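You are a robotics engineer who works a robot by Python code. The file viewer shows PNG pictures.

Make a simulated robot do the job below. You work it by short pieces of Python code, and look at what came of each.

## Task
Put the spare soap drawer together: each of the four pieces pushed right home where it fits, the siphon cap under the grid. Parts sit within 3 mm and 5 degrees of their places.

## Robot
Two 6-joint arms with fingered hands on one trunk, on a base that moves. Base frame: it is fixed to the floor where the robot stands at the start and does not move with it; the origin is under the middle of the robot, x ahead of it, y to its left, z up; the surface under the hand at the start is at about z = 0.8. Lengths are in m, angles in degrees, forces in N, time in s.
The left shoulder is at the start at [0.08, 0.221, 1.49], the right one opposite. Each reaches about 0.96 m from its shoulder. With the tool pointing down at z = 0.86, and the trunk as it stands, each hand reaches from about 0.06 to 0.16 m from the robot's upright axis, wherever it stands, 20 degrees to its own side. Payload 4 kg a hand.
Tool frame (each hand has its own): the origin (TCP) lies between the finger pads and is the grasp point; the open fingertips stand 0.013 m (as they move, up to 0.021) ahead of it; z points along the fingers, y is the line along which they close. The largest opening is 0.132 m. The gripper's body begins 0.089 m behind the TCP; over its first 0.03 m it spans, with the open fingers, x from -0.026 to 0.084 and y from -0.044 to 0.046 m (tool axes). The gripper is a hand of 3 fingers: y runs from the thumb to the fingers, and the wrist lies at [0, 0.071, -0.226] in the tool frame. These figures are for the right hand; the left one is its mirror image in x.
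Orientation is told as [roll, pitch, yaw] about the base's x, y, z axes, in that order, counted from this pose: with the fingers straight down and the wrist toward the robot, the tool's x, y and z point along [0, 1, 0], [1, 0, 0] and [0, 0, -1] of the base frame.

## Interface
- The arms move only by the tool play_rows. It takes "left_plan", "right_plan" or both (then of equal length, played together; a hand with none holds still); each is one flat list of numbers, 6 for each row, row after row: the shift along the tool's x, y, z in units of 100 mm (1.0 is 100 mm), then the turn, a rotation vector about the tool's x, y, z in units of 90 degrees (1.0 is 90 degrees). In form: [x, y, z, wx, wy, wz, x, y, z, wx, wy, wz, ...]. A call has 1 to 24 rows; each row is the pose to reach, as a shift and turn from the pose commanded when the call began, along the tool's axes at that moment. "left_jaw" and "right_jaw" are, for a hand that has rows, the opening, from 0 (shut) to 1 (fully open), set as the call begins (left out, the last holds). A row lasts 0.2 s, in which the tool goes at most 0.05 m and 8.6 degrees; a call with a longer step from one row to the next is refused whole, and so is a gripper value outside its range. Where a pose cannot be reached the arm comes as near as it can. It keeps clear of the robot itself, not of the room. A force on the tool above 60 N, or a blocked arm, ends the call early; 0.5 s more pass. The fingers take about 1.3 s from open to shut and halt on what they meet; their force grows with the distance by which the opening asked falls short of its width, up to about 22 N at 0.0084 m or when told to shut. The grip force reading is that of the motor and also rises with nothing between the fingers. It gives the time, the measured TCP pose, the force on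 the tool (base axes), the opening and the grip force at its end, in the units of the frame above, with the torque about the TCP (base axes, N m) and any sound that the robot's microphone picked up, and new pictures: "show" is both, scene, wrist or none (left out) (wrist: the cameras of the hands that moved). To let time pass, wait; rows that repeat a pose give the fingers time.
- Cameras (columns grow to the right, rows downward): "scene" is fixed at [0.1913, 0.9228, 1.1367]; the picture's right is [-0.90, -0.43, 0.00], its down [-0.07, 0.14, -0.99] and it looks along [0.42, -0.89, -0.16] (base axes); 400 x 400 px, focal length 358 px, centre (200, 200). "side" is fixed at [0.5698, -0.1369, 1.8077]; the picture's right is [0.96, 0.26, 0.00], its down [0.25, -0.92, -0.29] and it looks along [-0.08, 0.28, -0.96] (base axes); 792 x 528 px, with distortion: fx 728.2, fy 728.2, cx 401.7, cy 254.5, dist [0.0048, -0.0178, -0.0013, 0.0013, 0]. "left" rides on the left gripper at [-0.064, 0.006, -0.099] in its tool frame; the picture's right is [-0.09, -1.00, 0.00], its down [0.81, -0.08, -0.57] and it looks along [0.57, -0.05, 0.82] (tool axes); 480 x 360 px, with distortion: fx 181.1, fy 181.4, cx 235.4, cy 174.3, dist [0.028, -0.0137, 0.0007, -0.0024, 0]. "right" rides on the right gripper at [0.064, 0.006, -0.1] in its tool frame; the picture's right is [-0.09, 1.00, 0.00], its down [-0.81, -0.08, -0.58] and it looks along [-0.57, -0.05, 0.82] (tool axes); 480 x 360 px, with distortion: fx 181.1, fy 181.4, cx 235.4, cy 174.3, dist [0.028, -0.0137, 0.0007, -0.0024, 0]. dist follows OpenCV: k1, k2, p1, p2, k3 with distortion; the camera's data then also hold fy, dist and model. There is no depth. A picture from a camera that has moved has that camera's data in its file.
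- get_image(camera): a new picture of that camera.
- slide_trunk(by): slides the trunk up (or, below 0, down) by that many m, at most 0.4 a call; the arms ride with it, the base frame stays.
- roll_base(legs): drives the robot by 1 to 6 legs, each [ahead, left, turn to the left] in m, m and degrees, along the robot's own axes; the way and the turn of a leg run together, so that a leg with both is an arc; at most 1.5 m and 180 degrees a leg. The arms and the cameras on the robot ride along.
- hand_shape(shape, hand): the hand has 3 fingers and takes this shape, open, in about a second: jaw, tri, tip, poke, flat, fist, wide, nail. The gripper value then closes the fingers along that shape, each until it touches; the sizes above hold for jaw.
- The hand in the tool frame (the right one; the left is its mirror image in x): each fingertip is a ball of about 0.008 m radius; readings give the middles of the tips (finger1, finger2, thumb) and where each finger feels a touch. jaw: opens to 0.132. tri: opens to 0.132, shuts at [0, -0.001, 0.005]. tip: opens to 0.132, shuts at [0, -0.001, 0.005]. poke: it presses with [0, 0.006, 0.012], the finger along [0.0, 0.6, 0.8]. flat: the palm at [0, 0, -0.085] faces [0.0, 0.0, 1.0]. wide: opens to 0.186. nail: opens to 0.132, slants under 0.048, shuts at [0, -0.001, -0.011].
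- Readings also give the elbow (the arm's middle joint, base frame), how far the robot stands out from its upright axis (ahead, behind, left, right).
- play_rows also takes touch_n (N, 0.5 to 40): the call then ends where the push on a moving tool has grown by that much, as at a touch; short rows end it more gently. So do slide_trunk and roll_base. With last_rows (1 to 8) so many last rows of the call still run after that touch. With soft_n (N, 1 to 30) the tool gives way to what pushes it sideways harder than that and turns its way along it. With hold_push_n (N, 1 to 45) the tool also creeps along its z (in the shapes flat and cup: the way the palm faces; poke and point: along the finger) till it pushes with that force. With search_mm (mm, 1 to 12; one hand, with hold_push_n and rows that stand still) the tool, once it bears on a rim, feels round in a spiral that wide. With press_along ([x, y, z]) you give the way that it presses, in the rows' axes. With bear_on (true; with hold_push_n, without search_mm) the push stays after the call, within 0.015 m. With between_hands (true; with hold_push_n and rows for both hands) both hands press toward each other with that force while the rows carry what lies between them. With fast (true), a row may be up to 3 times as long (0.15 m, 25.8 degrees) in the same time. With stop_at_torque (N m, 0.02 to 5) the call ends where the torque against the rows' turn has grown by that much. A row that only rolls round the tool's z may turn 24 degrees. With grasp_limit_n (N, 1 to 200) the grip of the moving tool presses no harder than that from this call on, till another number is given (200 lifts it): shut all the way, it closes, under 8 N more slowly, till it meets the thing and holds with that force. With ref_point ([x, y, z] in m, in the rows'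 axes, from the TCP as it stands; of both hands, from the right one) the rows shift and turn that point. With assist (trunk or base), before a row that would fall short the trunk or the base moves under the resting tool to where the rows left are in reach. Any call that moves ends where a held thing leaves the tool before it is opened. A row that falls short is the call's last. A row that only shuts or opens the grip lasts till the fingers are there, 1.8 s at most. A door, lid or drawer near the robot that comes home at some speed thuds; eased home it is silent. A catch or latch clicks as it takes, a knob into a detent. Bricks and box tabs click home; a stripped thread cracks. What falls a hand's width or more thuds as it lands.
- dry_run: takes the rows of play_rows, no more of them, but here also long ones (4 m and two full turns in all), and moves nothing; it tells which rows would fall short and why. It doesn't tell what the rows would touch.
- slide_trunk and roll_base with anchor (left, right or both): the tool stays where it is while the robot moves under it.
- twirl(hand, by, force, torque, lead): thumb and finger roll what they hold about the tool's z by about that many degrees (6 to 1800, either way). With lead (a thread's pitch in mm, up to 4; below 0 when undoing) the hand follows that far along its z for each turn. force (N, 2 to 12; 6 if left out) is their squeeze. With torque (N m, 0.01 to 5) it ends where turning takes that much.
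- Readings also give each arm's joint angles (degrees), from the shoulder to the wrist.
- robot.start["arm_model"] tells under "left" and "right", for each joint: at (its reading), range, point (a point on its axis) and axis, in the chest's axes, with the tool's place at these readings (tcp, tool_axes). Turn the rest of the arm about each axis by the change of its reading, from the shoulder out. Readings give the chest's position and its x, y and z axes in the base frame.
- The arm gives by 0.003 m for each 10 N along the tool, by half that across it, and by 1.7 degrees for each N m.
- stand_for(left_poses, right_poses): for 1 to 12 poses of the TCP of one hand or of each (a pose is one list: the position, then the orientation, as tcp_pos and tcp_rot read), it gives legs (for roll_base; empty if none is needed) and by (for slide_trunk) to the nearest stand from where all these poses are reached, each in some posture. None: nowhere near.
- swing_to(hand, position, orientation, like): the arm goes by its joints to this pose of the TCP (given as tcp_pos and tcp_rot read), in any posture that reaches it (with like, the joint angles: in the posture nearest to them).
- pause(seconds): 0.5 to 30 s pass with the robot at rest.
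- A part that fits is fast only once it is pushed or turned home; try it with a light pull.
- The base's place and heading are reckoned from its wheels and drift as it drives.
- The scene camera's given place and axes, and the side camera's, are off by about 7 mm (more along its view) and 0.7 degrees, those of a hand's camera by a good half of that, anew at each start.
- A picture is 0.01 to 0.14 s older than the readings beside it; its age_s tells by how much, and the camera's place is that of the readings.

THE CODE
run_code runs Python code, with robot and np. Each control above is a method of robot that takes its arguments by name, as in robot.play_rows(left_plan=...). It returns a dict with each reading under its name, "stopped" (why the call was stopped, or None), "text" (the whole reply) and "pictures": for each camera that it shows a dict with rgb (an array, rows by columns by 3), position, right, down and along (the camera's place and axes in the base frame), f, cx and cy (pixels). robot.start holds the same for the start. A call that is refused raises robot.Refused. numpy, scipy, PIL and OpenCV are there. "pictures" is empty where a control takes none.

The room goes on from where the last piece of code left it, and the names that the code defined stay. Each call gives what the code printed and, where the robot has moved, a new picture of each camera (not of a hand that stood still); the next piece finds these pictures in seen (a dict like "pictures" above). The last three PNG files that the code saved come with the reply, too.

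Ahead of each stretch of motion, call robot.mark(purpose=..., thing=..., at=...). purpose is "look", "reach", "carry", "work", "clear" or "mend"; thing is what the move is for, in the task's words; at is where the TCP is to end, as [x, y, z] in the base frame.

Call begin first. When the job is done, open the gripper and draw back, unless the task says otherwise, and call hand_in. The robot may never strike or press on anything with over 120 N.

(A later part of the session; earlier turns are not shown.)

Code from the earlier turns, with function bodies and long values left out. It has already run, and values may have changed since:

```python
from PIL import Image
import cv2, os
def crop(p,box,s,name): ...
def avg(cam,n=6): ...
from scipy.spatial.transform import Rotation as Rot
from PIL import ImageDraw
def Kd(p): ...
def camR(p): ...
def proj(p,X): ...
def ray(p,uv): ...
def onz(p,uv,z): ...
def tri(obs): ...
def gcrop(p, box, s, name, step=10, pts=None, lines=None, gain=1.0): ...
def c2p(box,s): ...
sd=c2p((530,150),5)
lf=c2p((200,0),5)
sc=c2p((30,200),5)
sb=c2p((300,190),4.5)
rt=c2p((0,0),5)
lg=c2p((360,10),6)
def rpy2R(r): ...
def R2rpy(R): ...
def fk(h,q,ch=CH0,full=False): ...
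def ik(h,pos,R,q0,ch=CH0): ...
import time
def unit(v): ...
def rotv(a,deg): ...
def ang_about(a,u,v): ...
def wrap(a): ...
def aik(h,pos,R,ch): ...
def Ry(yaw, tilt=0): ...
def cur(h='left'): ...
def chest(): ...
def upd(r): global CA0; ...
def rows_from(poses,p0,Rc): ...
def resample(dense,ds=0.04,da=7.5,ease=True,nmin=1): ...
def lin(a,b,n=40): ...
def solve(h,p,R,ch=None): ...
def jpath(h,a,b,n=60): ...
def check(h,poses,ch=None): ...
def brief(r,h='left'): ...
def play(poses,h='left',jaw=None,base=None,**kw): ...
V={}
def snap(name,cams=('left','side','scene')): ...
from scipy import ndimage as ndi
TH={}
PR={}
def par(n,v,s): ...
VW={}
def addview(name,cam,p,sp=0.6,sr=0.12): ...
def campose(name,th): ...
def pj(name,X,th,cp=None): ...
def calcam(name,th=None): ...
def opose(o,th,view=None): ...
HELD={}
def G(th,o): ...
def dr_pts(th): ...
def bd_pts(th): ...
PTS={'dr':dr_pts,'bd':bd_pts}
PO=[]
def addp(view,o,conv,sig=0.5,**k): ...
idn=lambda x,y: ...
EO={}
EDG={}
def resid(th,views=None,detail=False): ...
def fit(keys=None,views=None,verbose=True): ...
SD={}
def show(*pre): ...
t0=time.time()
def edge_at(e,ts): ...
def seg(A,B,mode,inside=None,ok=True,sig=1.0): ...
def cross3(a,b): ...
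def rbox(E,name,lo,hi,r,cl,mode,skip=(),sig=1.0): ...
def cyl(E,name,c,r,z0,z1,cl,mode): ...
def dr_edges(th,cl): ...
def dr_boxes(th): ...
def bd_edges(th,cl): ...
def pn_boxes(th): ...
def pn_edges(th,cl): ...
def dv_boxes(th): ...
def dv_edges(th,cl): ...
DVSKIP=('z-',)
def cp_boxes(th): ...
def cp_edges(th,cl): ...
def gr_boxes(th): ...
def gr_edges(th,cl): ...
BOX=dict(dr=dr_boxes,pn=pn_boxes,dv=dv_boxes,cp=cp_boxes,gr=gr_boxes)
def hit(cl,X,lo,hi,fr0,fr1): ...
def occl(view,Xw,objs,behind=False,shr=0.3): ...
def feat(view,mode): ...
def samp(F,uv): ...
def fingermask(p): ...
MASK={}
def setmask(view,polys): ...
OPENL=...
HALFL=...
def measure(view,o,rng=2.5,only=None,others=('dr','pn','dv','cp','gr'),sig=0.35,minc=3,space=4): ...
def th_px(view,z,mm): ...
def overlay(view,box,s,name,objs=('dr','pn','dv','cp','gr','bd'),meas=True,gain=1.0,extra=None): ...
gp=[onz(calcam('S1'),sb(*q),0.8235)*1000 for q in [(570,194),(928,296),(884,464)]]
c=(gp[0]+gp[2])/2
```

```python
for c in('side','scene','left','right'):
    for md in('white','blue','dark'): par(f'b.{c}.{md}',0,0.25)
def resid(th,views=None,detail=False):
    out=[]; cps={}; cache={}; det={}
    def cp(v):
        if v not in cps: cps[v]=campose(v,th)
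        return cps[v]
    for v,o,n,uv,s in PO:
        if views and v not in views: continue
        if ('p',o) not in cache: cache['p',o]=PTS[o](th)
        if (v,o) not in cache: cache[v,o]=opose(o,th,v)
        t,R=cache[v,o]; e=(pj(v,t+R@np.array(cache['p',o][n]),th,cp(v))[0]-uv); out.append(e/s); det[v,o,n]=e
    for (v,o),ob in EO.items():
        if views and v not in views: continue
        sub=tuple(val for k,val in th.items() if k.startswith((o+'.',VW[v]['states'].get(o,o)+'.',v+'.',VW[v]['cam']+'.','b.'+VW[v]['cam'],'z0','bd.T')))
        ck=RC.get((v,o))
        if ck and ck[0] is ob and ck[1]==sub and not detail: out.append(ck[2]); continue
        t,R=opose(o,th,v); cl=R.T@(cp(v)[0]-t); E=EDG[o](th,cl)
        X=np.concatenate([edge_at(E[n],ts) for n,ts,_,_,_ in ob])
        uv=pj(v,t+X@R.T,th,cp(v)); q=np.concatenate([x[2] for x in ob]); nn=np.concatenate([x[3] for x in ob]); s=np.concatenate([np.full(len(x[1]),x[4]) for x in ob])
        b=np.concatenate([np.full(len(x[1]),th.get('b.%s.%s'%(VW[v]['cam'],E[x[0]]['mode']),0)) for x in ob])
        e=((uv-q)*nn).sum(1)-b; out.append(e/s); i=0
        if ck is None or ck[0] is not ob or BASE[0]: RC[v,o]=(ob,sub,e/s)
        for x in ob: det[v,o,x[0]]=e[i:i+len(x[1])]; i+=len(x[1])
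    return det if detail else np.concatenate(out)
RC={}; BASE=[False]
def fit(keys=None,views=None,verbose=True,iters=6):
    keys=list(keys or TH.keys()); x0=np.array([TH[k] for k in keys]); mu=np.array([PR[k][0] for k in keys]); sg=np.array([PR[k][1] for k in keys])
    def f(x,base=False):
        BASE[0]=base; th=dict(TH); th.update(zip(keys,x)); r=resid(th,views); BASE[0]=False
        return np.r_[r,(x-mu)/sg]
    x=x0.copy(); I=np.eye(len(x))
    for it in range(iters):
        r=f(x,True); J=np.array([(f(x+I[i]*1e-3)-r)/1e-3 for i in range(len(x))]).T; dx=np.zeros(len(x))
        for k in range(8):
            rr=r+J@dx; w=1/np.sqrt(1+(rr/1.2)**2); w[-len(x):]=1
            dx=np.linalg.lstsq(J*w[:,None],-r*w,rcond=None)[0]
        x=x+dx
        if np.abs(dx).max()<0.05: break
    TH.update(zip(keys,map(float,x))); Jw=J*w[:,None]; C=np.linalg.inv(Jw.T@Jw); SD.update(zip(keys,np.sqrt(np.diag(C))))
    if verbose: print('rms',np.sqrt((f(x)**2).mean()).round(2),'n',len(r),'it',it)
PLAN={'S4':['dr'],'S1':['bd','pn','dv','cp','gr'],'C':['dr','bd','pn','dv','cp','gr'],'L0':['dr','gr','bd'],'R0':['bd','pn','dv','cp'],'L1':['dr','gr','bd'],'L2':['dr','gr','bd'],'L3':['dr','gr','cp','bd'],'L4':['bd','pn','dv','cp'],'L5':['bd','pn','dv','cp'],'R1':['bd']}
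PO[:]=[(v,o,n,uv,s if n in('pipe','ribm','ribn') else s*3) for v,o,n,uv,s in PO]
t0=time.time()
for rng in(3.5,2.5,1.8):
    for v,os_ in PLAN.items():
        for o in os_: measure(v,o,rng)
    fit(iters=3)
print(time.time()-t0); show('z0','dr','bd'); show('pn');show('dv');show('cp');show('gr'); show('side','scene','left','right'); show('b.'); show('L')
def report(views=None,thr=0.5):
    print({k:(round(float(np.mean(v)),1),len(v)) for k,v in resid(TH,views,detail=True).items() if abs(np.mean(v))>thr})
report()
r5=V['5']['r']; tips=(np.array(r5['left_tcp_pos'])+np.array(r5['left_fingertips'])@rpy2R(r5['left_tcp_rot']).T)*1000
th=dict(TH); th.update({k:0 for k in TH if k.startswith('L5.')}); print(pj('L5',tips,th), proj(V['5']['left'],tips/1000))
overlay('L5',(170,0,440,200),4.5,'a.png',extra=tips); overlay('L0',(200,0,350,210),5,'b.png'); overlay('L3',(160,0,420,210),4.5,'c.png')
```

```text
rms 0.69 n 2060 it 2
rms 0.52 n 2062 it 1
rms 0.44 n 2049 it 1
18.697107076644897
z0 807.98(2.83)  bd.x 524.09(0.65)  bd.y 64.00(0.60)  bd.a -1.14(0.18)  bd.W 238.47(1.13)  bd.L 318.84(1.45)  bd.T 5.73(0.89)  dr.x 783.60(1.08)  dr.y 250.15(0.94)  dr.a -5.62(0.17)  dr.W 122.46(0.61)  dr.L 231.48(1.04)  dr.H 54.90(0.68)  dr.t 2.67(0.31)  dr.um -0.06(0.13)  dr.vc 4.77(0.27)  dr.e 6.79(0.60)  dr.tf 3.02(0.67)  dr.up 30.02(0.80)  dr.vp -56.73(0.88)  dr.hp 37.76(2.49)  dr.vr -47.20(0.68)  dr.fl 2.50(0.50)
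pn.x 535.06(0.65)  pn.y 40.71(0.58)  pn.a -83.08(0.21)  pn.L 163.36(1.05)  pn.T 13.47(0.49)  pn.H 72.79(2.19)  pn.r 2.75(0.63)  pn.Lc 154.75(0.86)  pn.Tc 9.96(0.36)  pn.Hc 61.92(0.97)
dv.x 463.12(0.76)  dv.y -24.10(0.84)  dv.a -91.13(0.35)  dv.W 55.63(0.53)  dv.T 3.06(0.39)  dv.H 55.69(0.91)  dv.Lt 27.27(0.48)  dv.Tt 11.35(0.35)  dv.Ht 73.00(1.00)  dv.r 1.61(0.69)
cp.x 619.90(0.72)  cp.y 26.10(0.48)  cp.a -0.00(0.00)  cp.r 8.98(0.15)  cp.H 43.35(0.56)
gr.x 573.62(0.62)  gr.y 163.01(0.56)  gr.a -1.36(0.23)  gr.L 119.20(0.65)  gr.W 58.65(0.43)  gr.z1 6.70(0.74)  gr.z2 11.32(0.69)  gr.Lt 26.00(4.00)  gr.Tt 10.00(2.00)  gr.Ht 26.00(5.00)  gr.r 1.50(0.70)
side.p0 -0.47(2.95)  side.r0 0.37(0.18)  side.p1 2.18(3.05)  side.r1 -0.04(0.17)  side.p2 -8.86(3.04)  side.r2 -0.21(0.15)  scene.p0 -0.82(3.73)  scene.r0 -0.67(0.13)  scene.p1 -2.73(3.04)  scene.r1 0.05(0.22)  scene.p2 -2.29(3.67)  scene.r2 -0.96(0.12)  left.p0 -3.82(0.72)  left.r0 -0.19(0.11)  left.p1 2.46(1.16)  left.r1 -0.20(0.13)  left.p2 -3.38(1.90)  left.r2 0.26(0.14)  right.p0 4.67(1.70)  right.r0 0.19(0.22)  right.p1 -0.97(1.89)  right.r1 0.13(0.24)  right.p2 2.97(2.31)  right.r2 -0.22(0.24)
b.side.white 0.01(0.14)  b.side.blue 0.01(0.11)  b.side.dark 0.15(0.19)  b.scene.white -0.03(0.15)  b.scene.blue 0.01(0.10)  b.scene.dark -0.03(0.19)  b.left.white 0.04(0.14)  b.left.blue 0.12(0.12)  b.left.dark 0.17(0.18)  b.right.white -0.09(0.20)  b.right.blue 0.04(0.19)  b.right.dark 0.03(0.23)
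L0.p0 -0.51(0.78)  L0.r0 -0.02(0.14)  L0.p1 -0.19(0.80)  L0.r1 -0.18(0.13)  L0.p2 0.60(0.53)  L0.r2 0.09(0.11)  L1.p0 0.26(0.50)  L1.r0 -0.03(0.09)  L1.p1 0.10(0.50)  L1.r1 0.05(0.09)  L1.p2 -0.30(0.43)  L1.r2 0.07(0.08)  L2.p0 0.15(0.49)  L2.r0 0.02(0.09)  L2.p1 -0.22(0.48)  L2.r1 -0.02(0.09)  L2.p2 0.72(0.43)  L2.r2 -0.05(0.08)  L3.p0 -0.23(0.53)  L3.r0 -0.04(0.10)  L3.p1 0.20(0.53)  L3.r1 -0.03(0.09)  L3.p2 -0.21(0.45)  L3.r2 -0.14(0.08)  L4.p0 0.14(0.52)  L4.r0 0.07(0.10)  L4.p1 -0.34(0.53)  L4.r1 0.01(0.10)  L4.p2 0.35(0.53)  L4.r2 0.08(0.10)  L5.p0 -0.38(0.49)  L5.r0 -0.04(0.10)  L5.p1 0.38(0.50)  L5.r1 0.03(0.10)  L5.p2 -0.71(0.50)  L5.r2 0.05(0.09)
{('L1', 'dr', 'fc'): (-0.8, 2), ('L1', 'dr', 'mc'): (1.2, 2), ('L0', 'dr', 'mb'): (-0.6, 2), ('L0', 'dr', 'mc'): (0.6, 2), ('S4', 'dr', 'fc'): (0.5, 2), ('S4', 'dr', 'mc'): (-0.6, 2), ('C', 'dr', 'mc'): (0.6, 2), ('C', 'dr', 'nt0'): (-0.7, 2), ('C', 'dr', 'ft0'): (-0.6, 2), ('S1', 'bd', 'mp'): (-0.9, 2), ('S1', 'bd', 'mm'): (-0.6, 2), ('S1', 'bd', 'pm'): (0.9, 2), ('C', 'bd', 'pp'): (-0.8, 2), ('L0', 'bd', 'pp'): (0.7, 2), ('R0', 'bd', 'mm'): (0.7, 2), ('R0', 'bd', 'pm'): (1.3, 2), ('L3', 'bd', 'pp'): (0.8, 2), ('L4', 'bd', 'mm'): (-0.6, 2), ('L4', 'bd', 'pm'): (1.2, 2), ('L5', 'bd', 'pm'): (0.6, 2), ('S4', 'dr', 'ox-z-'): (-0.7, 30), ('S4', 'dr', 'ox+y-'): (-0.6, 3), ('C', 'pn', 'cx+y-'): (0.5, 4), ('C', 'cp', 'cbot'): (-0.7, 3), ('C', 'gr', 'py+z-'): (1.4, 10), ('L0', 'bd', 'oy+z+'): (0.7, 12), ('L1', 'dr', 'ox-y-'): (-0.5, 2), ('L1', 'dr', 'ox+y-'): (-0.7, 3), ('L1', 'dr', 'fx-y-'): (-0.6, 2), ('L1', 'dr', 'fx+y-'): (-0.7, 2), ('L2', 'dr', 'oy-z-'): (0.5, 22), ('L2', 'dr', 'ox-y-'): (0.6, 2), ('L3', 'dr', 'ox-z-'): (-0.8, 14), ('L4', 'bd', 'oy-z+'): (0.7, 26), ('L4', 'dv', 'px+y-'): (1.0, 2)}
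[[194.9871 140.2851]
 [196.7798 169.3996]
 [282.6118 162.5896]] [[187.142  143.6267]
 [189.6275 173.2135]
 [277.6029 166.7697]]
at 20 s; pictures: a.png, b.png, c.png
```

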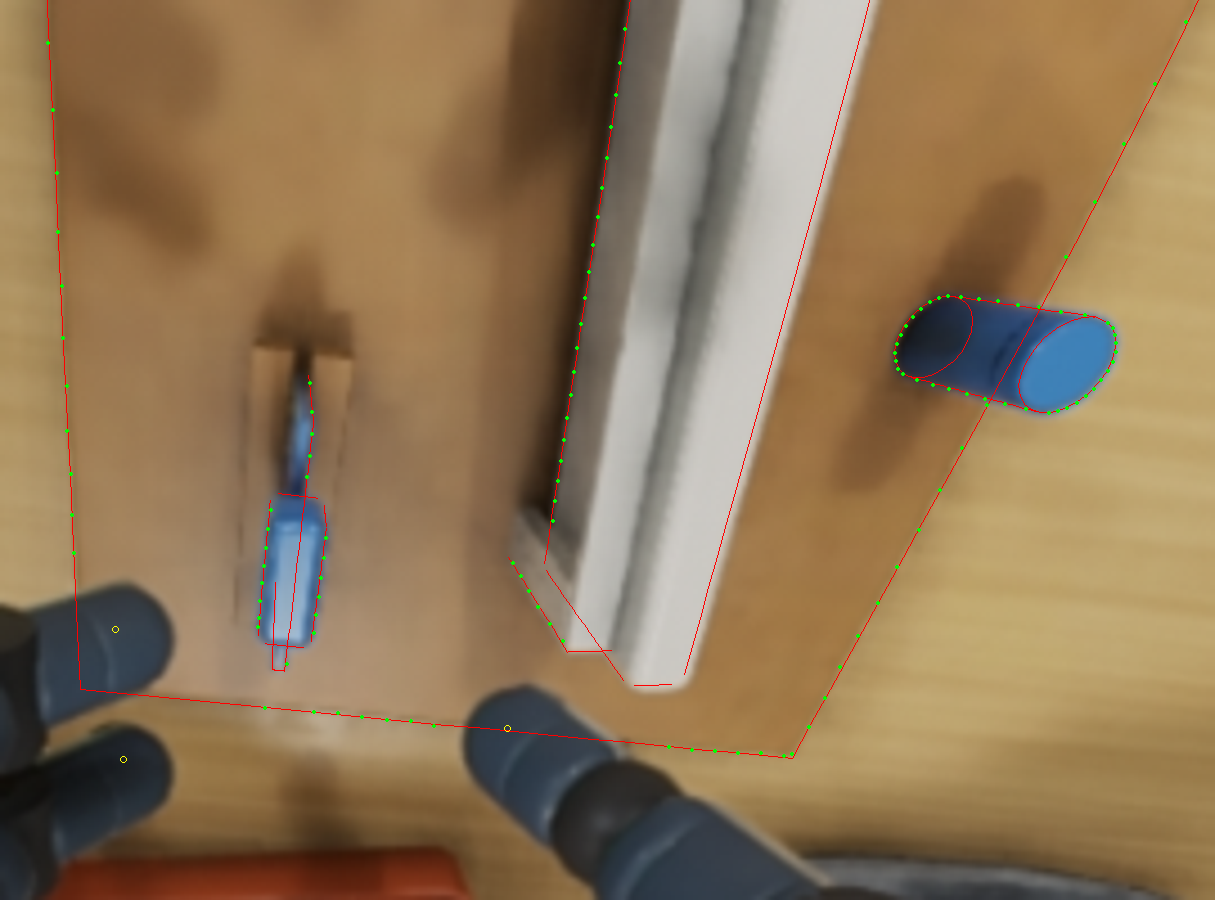

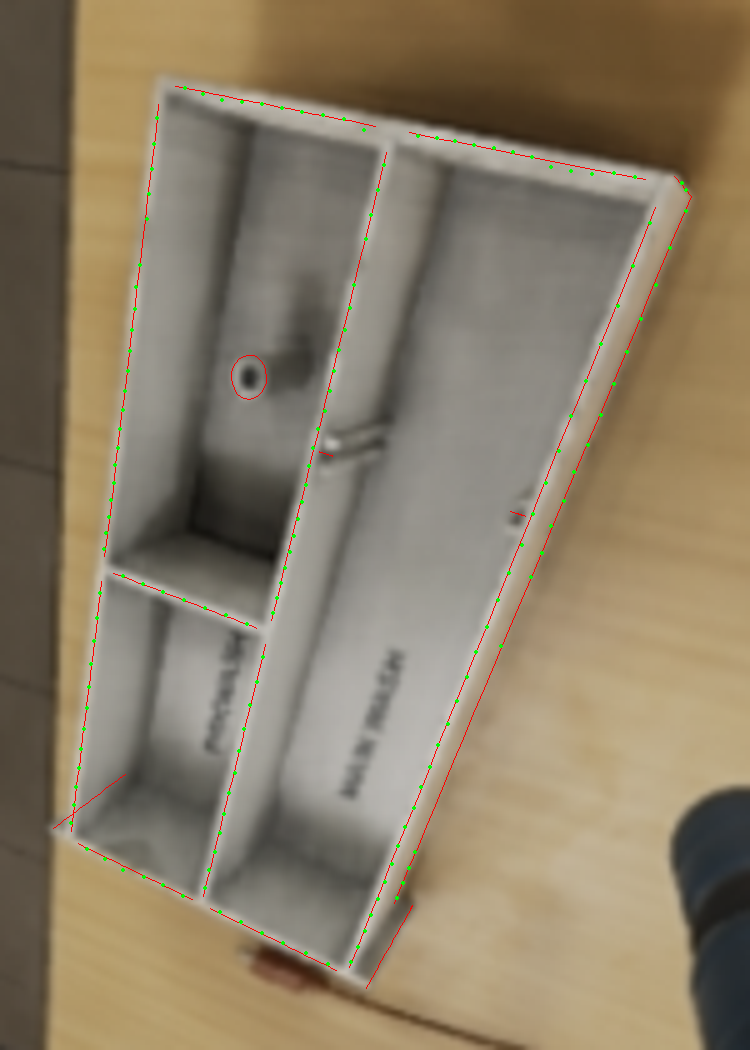

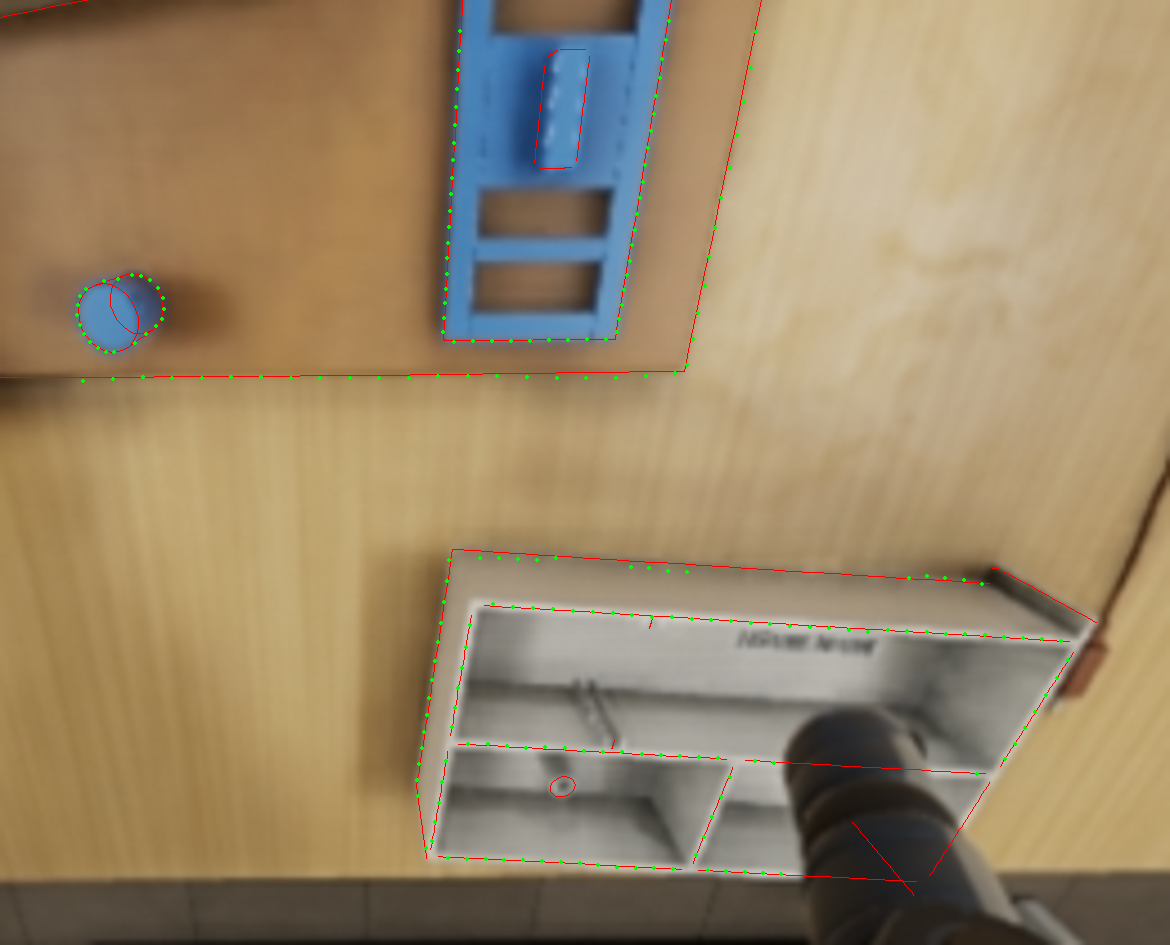

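```python
for k in '012345':
    r=V[k]['r']; Rt=rpy2R(r['left_tcp_rot']); p=V[k]['left']
    print(k,(Rt.T@(p['position']-np.array(r['left_tcp_pos']))*1000).round(2),np.degrees(Rot.from_matrix(Rt.T@camR(p)).as_rotvec()).round(2))
CT=np.mean([rpy2R(V[k]['r']['left_tcp_rot']).T@(V[k]['left']['position']-np.array(V[k]['r']['left_tcp_pos']))*1000 for k in '012345'],0)
CR=Rot.from_matrix([rpy2R(V[k]['r']['left_tcp_rot']).T@camR(V[k]['left']) for k in '012345']).mean().as_matrix()
def handeye(th):
    return CT+CR@np.array([th[f'left.p{i}'] for i in range(3)]), CR@cv2.Rodrigues(np.radians([th[f'left.r{i}'] for i in range(3)]))[0]
def toolpose(view,th=None):
    th=th or TH; pos,R=campose(view,th); ct,cr=handeye(th); Rt=R@cr.T; return pos-Rt@ct,Rt
_op=opose
def opose(o,th,view=None):
    if o=='hand': return toolpose(view,th)
    return _op(o,th,view)
PTS['hand']=lambda th:dict(f1=(-11.3,29,4.5),f2=(11.9,28.8,5.4),tb=(-0.3,-31.1,3.7))
addp('L5','hand',idn,1.2,f1=(196.3,141.0),f2=(197,171.3),tb=(284,164.3))
TH['pn.H']=75; TH['pn.r']=2; par('pn.r',2,0.4)
for rng in(3.5,2.0):
    for v,os_ in PLAN.items():
        for o in os_: measure(v,o,rng)
    fit(iters=3)
show('z0','dr','bd'); show('pn');show('dv');show('cp');show('gr'); show('left')
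tp,tR=toolpose('L5'); print(tp,R2rpy(tR))
overlay('L5',(170,0,440,200),4.5,'a.png',extra=tips); overlay('R0',(0,0,220,140),5,'b.png')
```

```text
0 [-64.97   5.52 -99.5 ] [-26.44  29.22 -92.17]
1 [-64.63   7.05 -97.59] [-26.59  28.97 -92.06]
2 [-64.12   8.39 -99.6 ] [-26.41  29.25 -92.01]
3 [-62.88   5.24 -99.42] [-26.39  29.08 -92.02]
4 [ -63.75    3.85 -100.56] [-26.47  29.23 -91.89]
5 [-63.56   3.71 -99.69] [-26.43  29.11 -92.15]
rms 0.6 n 2084 it 1
rms 0.47 n 2070 it 1
z0 806.83(1.95)  bd.x 524.48(0.54)  bd.y 63.98(0.59)  bd.a -1.08(0.17)  bd.W 238.28(1.06)  bd.L 318.57(1.36)  bd.T 5.71(0.88)  dr.x 783.61(0.87)  dr.y 250.24(0.89)  dr.a -5.56(0.15)  dr.W 122.39(0.58)  dr.L 231.18(0.95)  dr.H 54.74(0.67)  dr.t 2.69(0.31)  dr.um -0.07(0.13)  dr.vc 4.82(0.27)  dr.e 6.47(0.50)  dr.tf 2.93(0.67)  dr.up 30.01(0.80)  dr.vp -56.63(0.87)  dr.hp 37.59(2.48)  dr.vr -47.10(0.67)  dr.fl 2.50(0.50)
pn.x 535.51(0.52)  pn.y 40.52(0.56)  pn.a -83.02(0.19)  pn.L 162.42(0.86)  pn.T 13.22(0.46)  pn.H 75.36(1.08)  pn.r 2.30(0.38)  pn.Lc 154.41(0.82)  pn.Tc 10.06(0.34)  pn.Hc 62.07(0.94)
dv.x 463.77(0.60)  dv.y -23.97(0.82)  dv.a -91.06(0.34)  dv.W 55.61(0.53)  dv.T 3.13(0.39)  dv.H 55.82(0.89)  dv.Lt 27.25(0.48)  dv.Tt 11.40(0.36)  dv.Ht 73.06(0.99)  dv.r 1.52(0.70)
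cp.x 620.27(0.58)  cp.y 26.21(0.46)  cp.a 0.00(0.00)  cp.r 8.97(0.15)  cp.H 43.35(0.55)
gr.x 573.88(0.50)  gr.y 163.02(0.54)  gr.a -1.31(0.22)  gr.L 119.10(0.61)  gr.W 58.57(0.41)  gr.z1 6.47(0.73)  gr.z2 11.15(0.68)  gr.Lt 26.00(4.00)  gr.Tt 10.00(2.00)  gr.Ht 26.00(5.00)  gr.r 1.50(0.70)
left.p0 -3.05(0.49)  left.r0 -0.19(0.11)  left.p1 1.96(0.53)  left.r1 -0.20(0.12)  left.p2 -2.11(1.09)  left.r2 0.19(0.13)
[467.3368 -24.9378 941.4283] [  -0.2175    0.1068 -179.7355]
at 20 s; pictures: a.png, b.png
```

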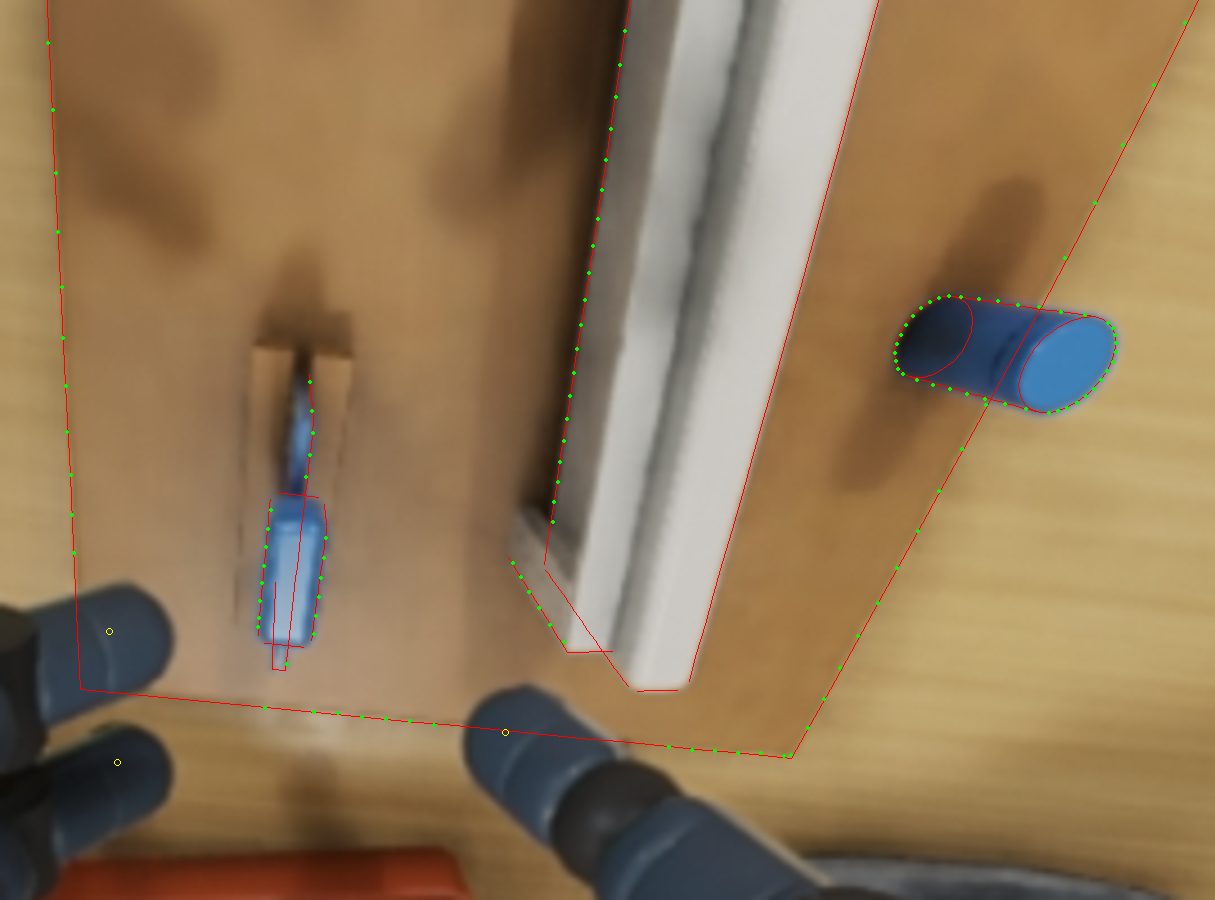

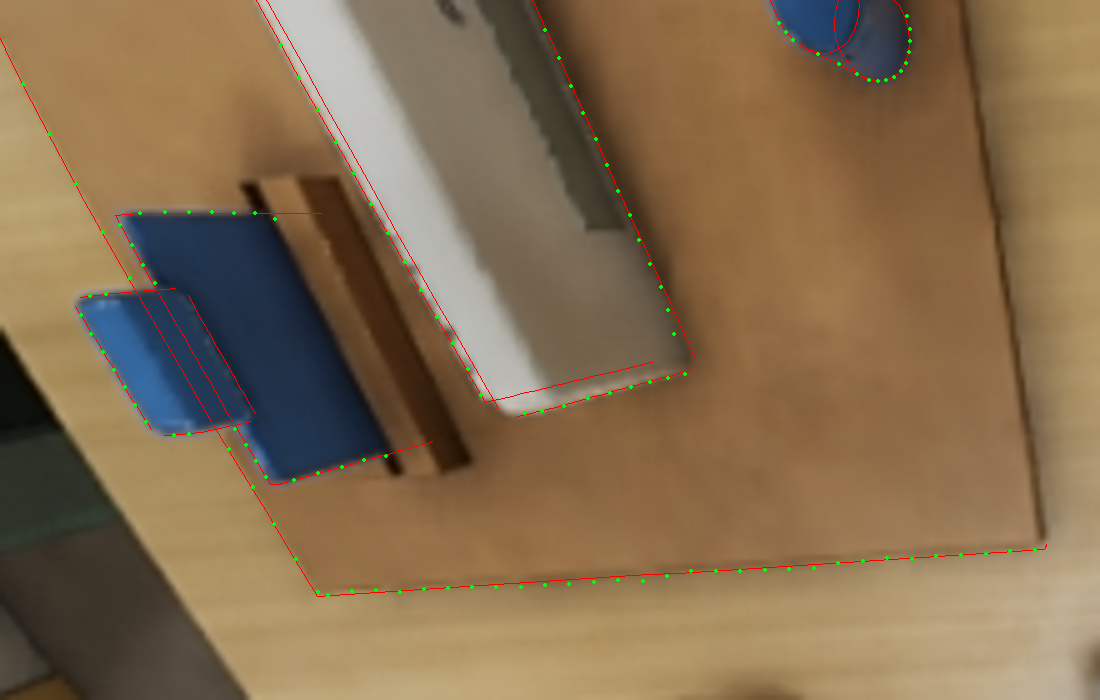

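```python
import inspect
def base_of(view):
    p,R=toolpose(view); return p/1000,R
def newview(name,mask=None,states=None,cams=('left','side','scene')):
    snap(name,cams); addview('L'+name,'left',V[name]['left'],0.5,0.1)
    if 'side' in cams: addview('S_'+name,'side',V[name]['side'])
    if 'scene' in cams: addview('C_'+name,'scene',V[name]['scene'])
    if mask: setmask('L'+name,mask)
    for v in('L'+name,'S_'+name,'C_'+name):
        if v in VW: VW[v]['states']=dict(STATE if states is None else states)
    return 'L'+name
STATE={}
b=base_of('L5'); g=(np.array([0.4631,-0.0240,0.8827]),Ry(-181.06))
ps=resample(lin(b,g),ds=0.015)
robot.mark(purpose="reach",thing="divider",at=[0.463,-0.024,0.883])
play(ps,base=b); newview('6',HALFL)
overlay('L6',(160,60,380,220),5,'a.png')
```

```text
t 21.1 pos [0.4616, -0.0238, 0.881] rot [-0.1, 0.0, 179.0] F [0.4, -0.6, 0.2] M [0.02, 0.0, -0.02] gap 0.0442 grip 0.1 
 q [-32.6, -7.8, 0.0, 130.6, -19.6, -87.2, -154.0] chest [0.0638, -0.0857, 1.3317] stopped None
  > left_fingertips: [[-0.0113, 0.029, 0.0045], [0.0119, 0.0288, 0.0054], [-0.0003, -0.0311, 0.0037]]
  > left joints allow a turn about the tool's z of: [10.0, -50.0]
  > stops so far: 1
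at 21 s; pictures: scene, left, side, a.png
```

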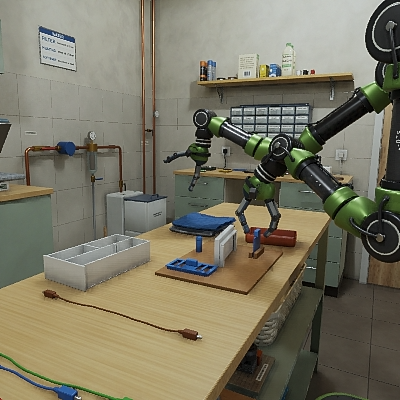

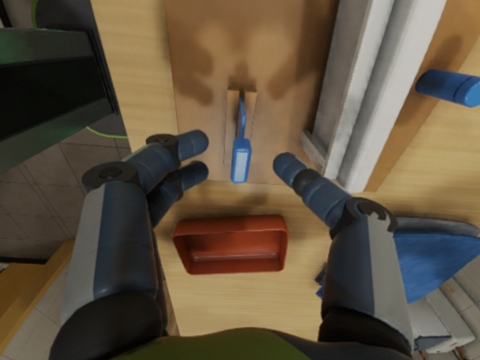

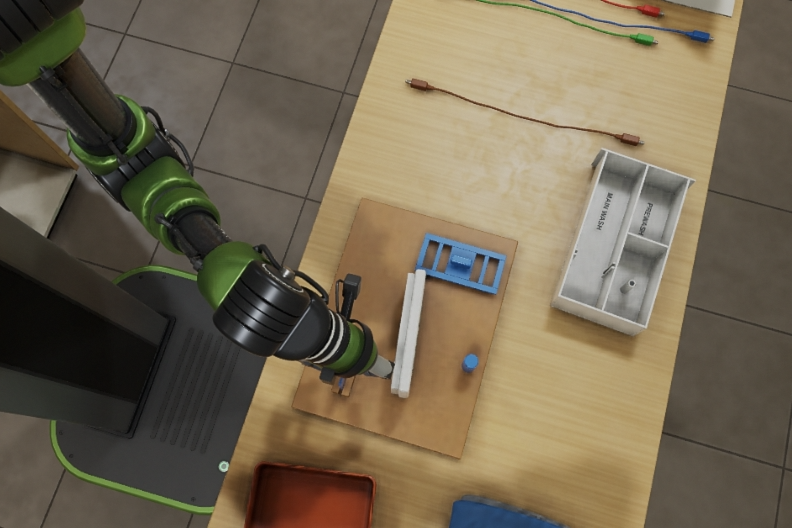

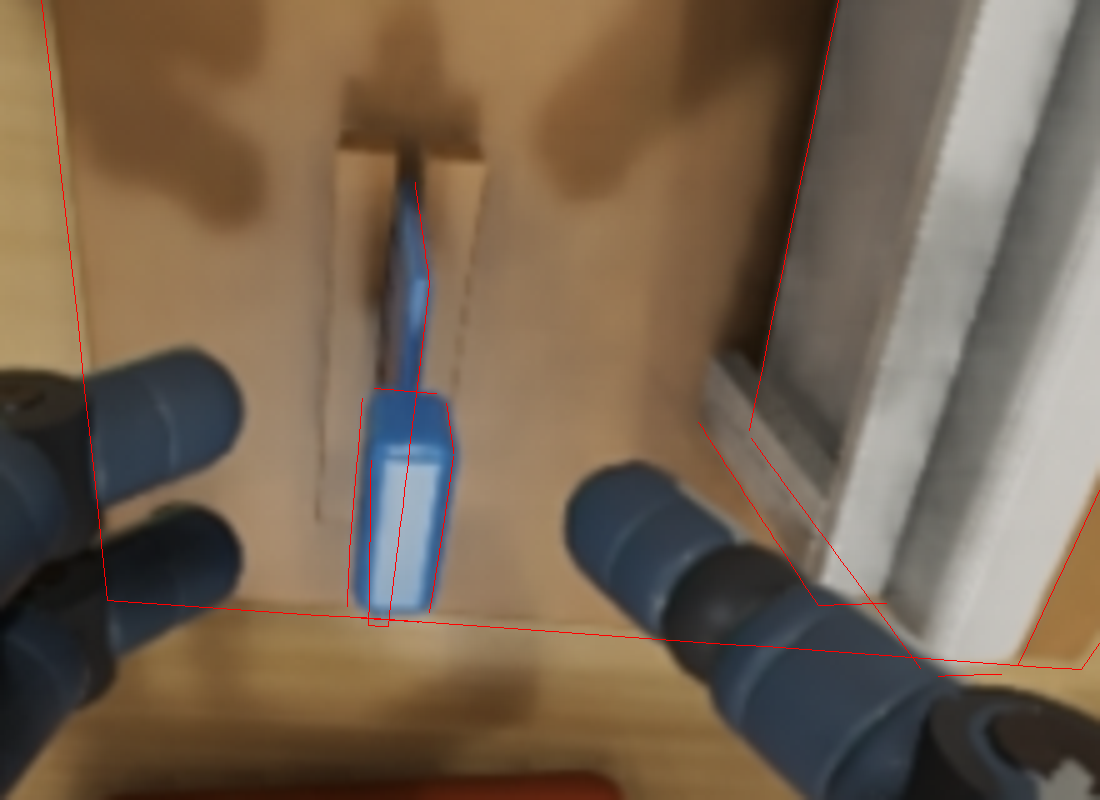

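```python
_occl=occl
def occl(view,Xw,objs,behind=False,shr=0.3):
    return _occl(view,Xw,objs,behind,0.75 if shr==0 else shr)
PLAN['L6']=['bd','pn','dv','cp']
def refit(views,rngs=(3,1.8),keys=None,allv=True):
    for rng in rngs:
        for v in views:
            for o in PLAN[v]: measure(v,o,rng)
        fit(keys=keys,views=None if allv else views,iters=3)
refit(list(PLAN),(3,1.8))
show('z0','bd.T');show('dv');show('pn');show('cp');show('left','L6')
def intool(view,o,X=(0,0,0)):
    tp,tR=toolpose(view); t,R=opose(o,TH,view); return tR.T@(t+R@np.array(X,float)-tp),tR.T@R
x,R=intool('L6','dv',(0,0,TH['dv.Ht'])); print(x,R)
overlay('L6',(160,60,380,220),5,'a.png')
```

```text
rms 0.58 n 2213 it 2
rms 0.47 n 2190 it 1
z0 805.08(1.78)  bd.T 5.33(0.86)
dv.x 463.84(0.51)  dv.y -24.95(0.69)  dv.a -90.72(0.29)  dv.W 55.96(0.49)  dv.T 2.63(0.33)  dv.H 56.18(0.78)  dv.Lt 27.34(0.40)  dv.Tt 11.11(0.26)  dv.Ht 73.48(0.88)  dv.r 1.68(0.68)
pn.x 535.91(0.44)  pn.y 40.07(0.47)  pn.a -82.88(0.18)  pn.L 163.19(0.78)  pn.T 13.38(0.42)  pn.H 75.60(1.05)  pn.r 2.36(0.38)  pn.Lc 155.12(0.74)  pn.Tc 10.17(0.28)  pn.Hc 62.09(0.71)
cp.x 621.02(0.52)  cp.y 25.87(0.39)  cp.a -0.00(0.00)  cp.r 9.06(0.11)  cp.H 43.27(0.41)
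left.p0 -3.73(0.47)  left.r0 -0.28(0.10)  left.p1 1.63(0.51)  left.r1 -0.07(0.12)  left.p2 -1.42(1.05)  left.r2 0.13(0.12)  L6.p0 -0.41(0.37)  L6.r0 -0.08(0.09)  L6.p1 0.30(0.40)  L6.r1 0.01(0.08)  L6.p2 -0.70(0.40)  L6.r2 0.04(0.08)
[ 1.2012 -0.1836 -2.4936] [[ 1.     -0.0071  0.0008]
 [-0.0071 -1.      0.0007]
 [ 0.0008 -0.0007 -1.    ]]
at 21 s; pictures: a.png
```

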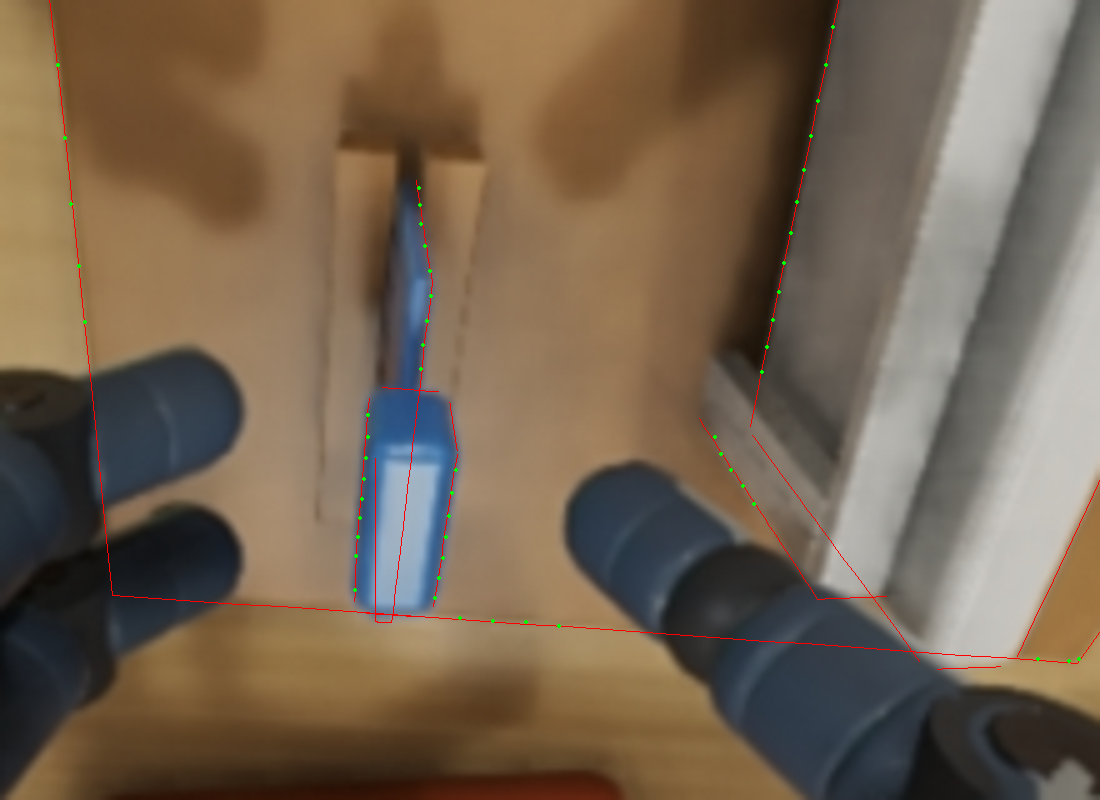

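```python
def rel(d=(0,0,0),w=(0,0,0)): return [float(x)/100 for x in d]+[float(x)/90 for x in w]
def prow(rows,jaw=None,**kw):
    a={'left_plan':[x for r_ in rows for x in r_]}
    if jaw is not None: a['left_jaw']=float(jaw)
    r=upd(robot.play_rows(**a,**kw)); brief(r); return r
prow([rel((0.6,0,0.8))]*5,jaw=0,grasp_limit_n=16)
SHUTL=[[(143,132),(215,125),(232,135),(232,185),(175,225),(160,250),(175,360),(45,360),(78,170)],[(248,155),(268,146),(345,190),(398,208),(420,360),(310,360),(315,230),(252,180)]]
newview('7',SHUTL)
overlay('L7',(160,60,380,220),5,'a.png')
```

```text
t 23.8 pos [0.4629, -0.0232, 0.8796] rot [-0.1, -0.1, 179.0] F [-0.8, 0.1, 1.2] M [0.01, 0.06, 0.0] gap 0.009 grip 15.9 
 q [-32.7, -7.8, 0.0, 130.5, -19.7, -87.1, -153.9] chest [0.0638, -0.0858, 1.3316] stopped None
  > left_mean force: [-0.32, 0.12, -0.44]
  > left_fingertips: [[-0.0121, 0.0121, 0.0052], [0.0123, 0.0119, 0.0047], [0.0002, -0.0111, 0.0038]]
  > left_touch: [[-0.0124, 0.0067, 0.0047], [0.0119, 0.0076, 0.0051], [0.0, -0.005, 0.003]]
  > left joints allow a turn about the tool's z of: [10.0, -50.0]
  > stops so far: 1
at 24 s; pictures: scene, left, side, a.png
```

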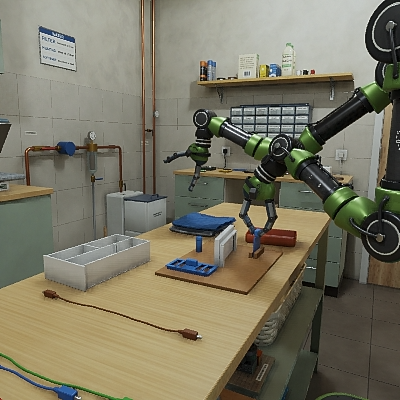

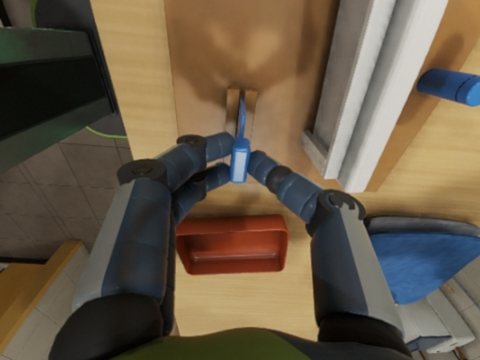

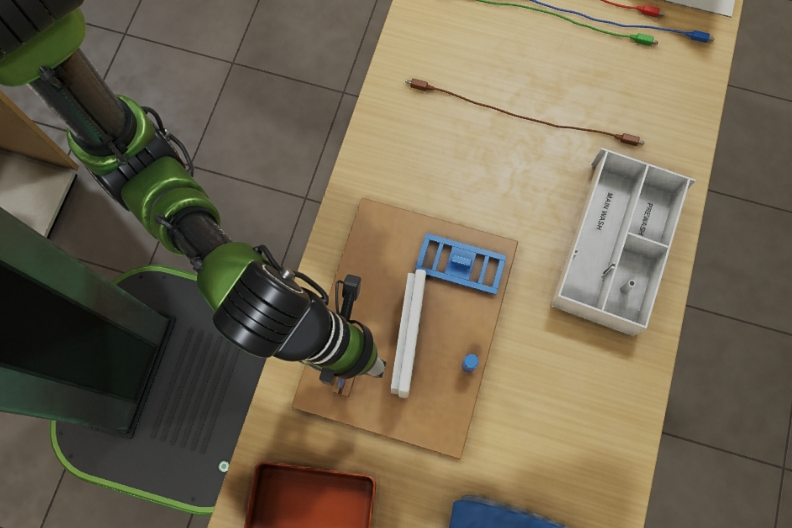

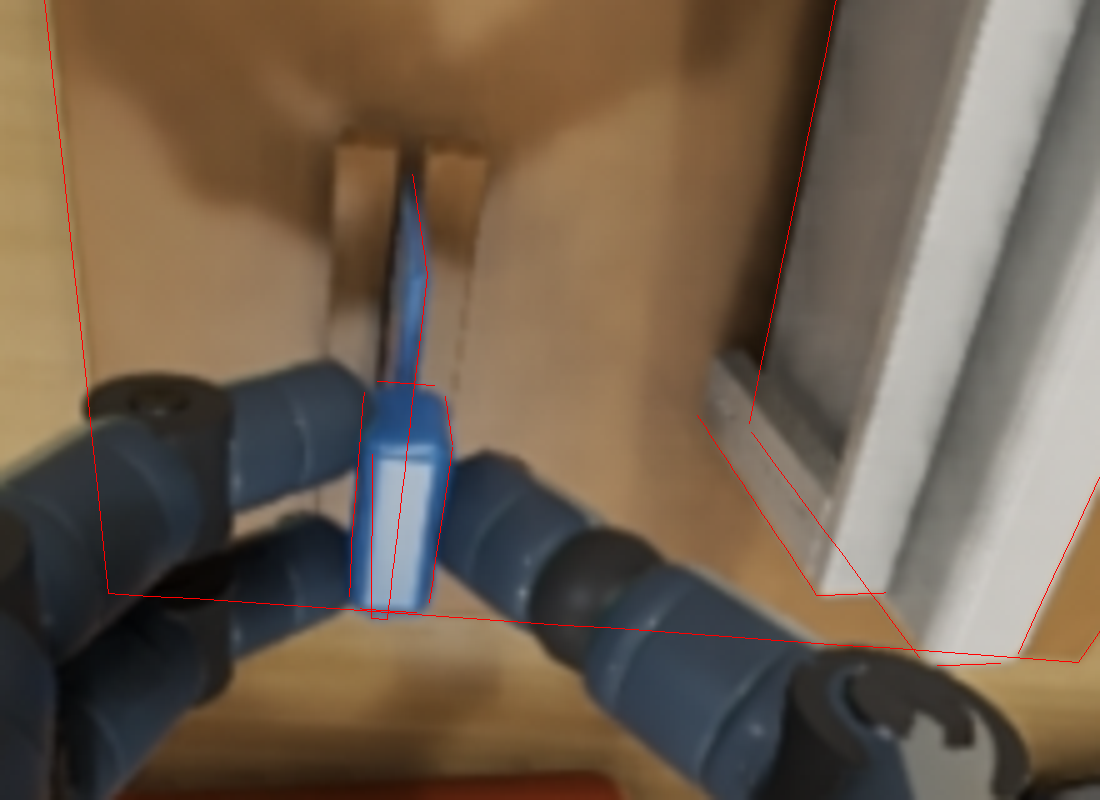

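```python
def smoothpath(pts,yaws,rad=0.03,n=200,tilts=None):
    pts=np.array(pts,float); s=np.r_[0,np.cumsum(np.linalg.norm(np.diff(pts,axis=0),axis=1))]
    t=np.linspace(0,s[-1],n); X=np.c_[[np.interp(t,s,pts[:,i]) for i in range(3)]].T; Y=np.interp(t,s,yaws); Tl=np.interp(t,s,tilts if tilts is not None else np.zeros(len(s)))
    k=max(1,int(rad/s[-1]*n)); Z=np.c_[X,Y,Tl]
    ext=np.r_[2*Z[0]-Z[k:0:-1],Z,2*Z[-1]-Z[-2:-k-2:-1]]; Z=ndi.uniform_filter1d(ext,2*k+1,axis=0)[k:-k]
    return [(z[:3],Ry(z[3],z[4])) for z in Z]
def drw(X,view=None):
    t,R=opose('dr',TH,view); return t+R@np.array(X,float)
def slot_uv(): 
    g=G(TH,'dr'); return ((-g.W/2+g.t)+(g.um-g.t/2))/2, g.vr
PLAN['L7']=['bd','pn','cp']; refit(['L7'],(3,1.8),keys=[k for k in TH if k.startswith('L7.')],allv=False)
b=base_of('L7'); s=drw((*slot_uv(),55))/1000; print(b[0],s)
ya=-181.0; yb=TH['dr.a']-90
pts=[b[0],b[0]+[0,0,0.098],[s[0]-0.04,s[1]-0.03,0.978],[s[0],s[1],0.952]]
ps=resample(smoothpath(pts,[ya,ya,yb-6,yb],0.022),ds=0.028,da=6.5); check('left',ps)
t=robot.dry_run(left_plan=rows_from(ps,*b))['text']; print(t)
if 'every row' in t and len(ps)<=24:
    robot.mark(purpose="carry",thing="divider",at=[float(s[0]),float(s[1]),0.877])
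    play(ps,base=b); newview('8',SHUTL); overlay('L8',(90,20,450,260),3.2,'a.png',objs=('dr',))
```

```text
rms 0.53 n 101 it 1
rms 0.4 n 99 it 0
[ 0.4638 -0.0248  0.881 ] [0.7499 0.2069 0.8601]
[ 0.464 -0.025  0.894] [  0.   0. 179.] mg 16 slack 353 [ -32.   -6.    0.  131.  -19.  -89. -155.]
[ 0.464 -0.025  0.921] [  0.   0. 179.] mg 13 slack 368 [ -32.   -4.    0.  134.  -19.  -94. -157.]
[ 0.464 -0.025  0.948] [  0.   0. 179.] mg 11 slack 381 [ -32.   -1.    0.  136.  -19.  -99. -159.]
[ 0.468 -0.021  0.974] [   0.    0. -179.] mg 9 slack 390 [ -31.    3.    0.  138.  -20. -104. -160.]
[ 0.487 -0.005  0.979] [   0.    0. -173.] mg 10 slack 380 [ -28.    5.    0.  136.  -22. -105. -158.]
[0.507 0.01  0.979] [   0.    0. -167.] mg 9 slack 366 [ -25.    7.    0.  133.  -24. -106. -156.]
[0.526 0.026 0.979] [   0.    0. -161.] mg 9 slack 351 [ -22.    9.    0.  131.  -26. -106. -154.]
[0.545 0.042 0.979] [   0.    0. -155.] mg 9 slack 334 [ -20.   11.    0.  127.  -28. -106. -151.]
[0.565 0.058 0.979] [   0.    0. -148.] mg 9 slack 316 [ -17.   14.    0.  124.  -30. -106. -148.]
[0.584 0.074 0.978] [   0.    0. -142.] mg 8 slack 297 [ -15.   16.    0.  120.  -32. -107. -145.]
[0.604 0.09  0.978] [   0.    0. -136.] mg 8 slack 276 [ -13.   19.    0.  116.  -34. -107. -142.]
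[0.623 0.106 0.978] [   0.    0. -130.] mg 8 slack 255 [ -11.   21.    0.  112.  -36. -107. -138.]
[0.642 0.121 0.978] [   0.    0. -123.] mg 7 slack 232 [  -9.   24.    0.  107.  -38. -108. -134.]
[0.662 0.137 0.978] [   0.    0. -117.] mg 7 slack 209 [  -7.   27.    0.  102.  -39. -108. -130.]
[0.681 0.153 0.978] [   0.    0. -111.] mg 6 slack 185 [  -5.   31.    0.   96.  -41. -109. -125.]
[0.701 0.169 0.977] [   0.    0. -105.] mg 6 slack 159 [  -4.   34.    0.   90.  -42. -109. -121.]
[0.721 0.185 0.97 ] [   0.    0. -100.] mg 7 slack 133 [  -2.   37.    0.   83.  -42. -108. -116.]
[0.74  0.2   0.958] [  0.   0. -97.] mg 9 slack 108 [  -1.   40.    0.   76.  -42. -106. -112.]
[0.75  0.207 0.952] [  0.   0. -95.] mg 11 slack 96 [   0.   41.    0.   72.  -41. -104. -110.]
every row is in reach
left fingertips at the last pose, as now bent (base frame): [[0.736, 0.196, 0.946], [0.76, 0.193, 0.946], [0.751, 0.217, 0.948]]
t 25.5 pos [0.4757, -0.0126, 0.9749] rot [0.2, 0.3, -177.1] F [0.2, -0.4, -0.3] M [-0.01, 0.0, -0.03] gap 0.0 grip 13.5 
 q [-30.2, 2.9, 0.0, 138.2, -21.3, -104.6, -159.1] chest [0.0632, -0.0859, 1.3317] stopped stopped in row 7 (left hand): the held thing left the tool; the commanded pose is now the measured one
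  > left_fingertips: [[-0.0121, 0.0063, 0.0055], [0.0118, 0.0059, 0.0047], [0.0001, -0.0061, 0.0039]]
  > left joints allow a turn about the tool's z of: [10.0, -30.0]
  > stops so far: 1
  > stopped in row 7 (left hand): the held thing left the tool; the commanded pose is now the measured one
at 26 s; pictures: scene, left, side, a.png
```

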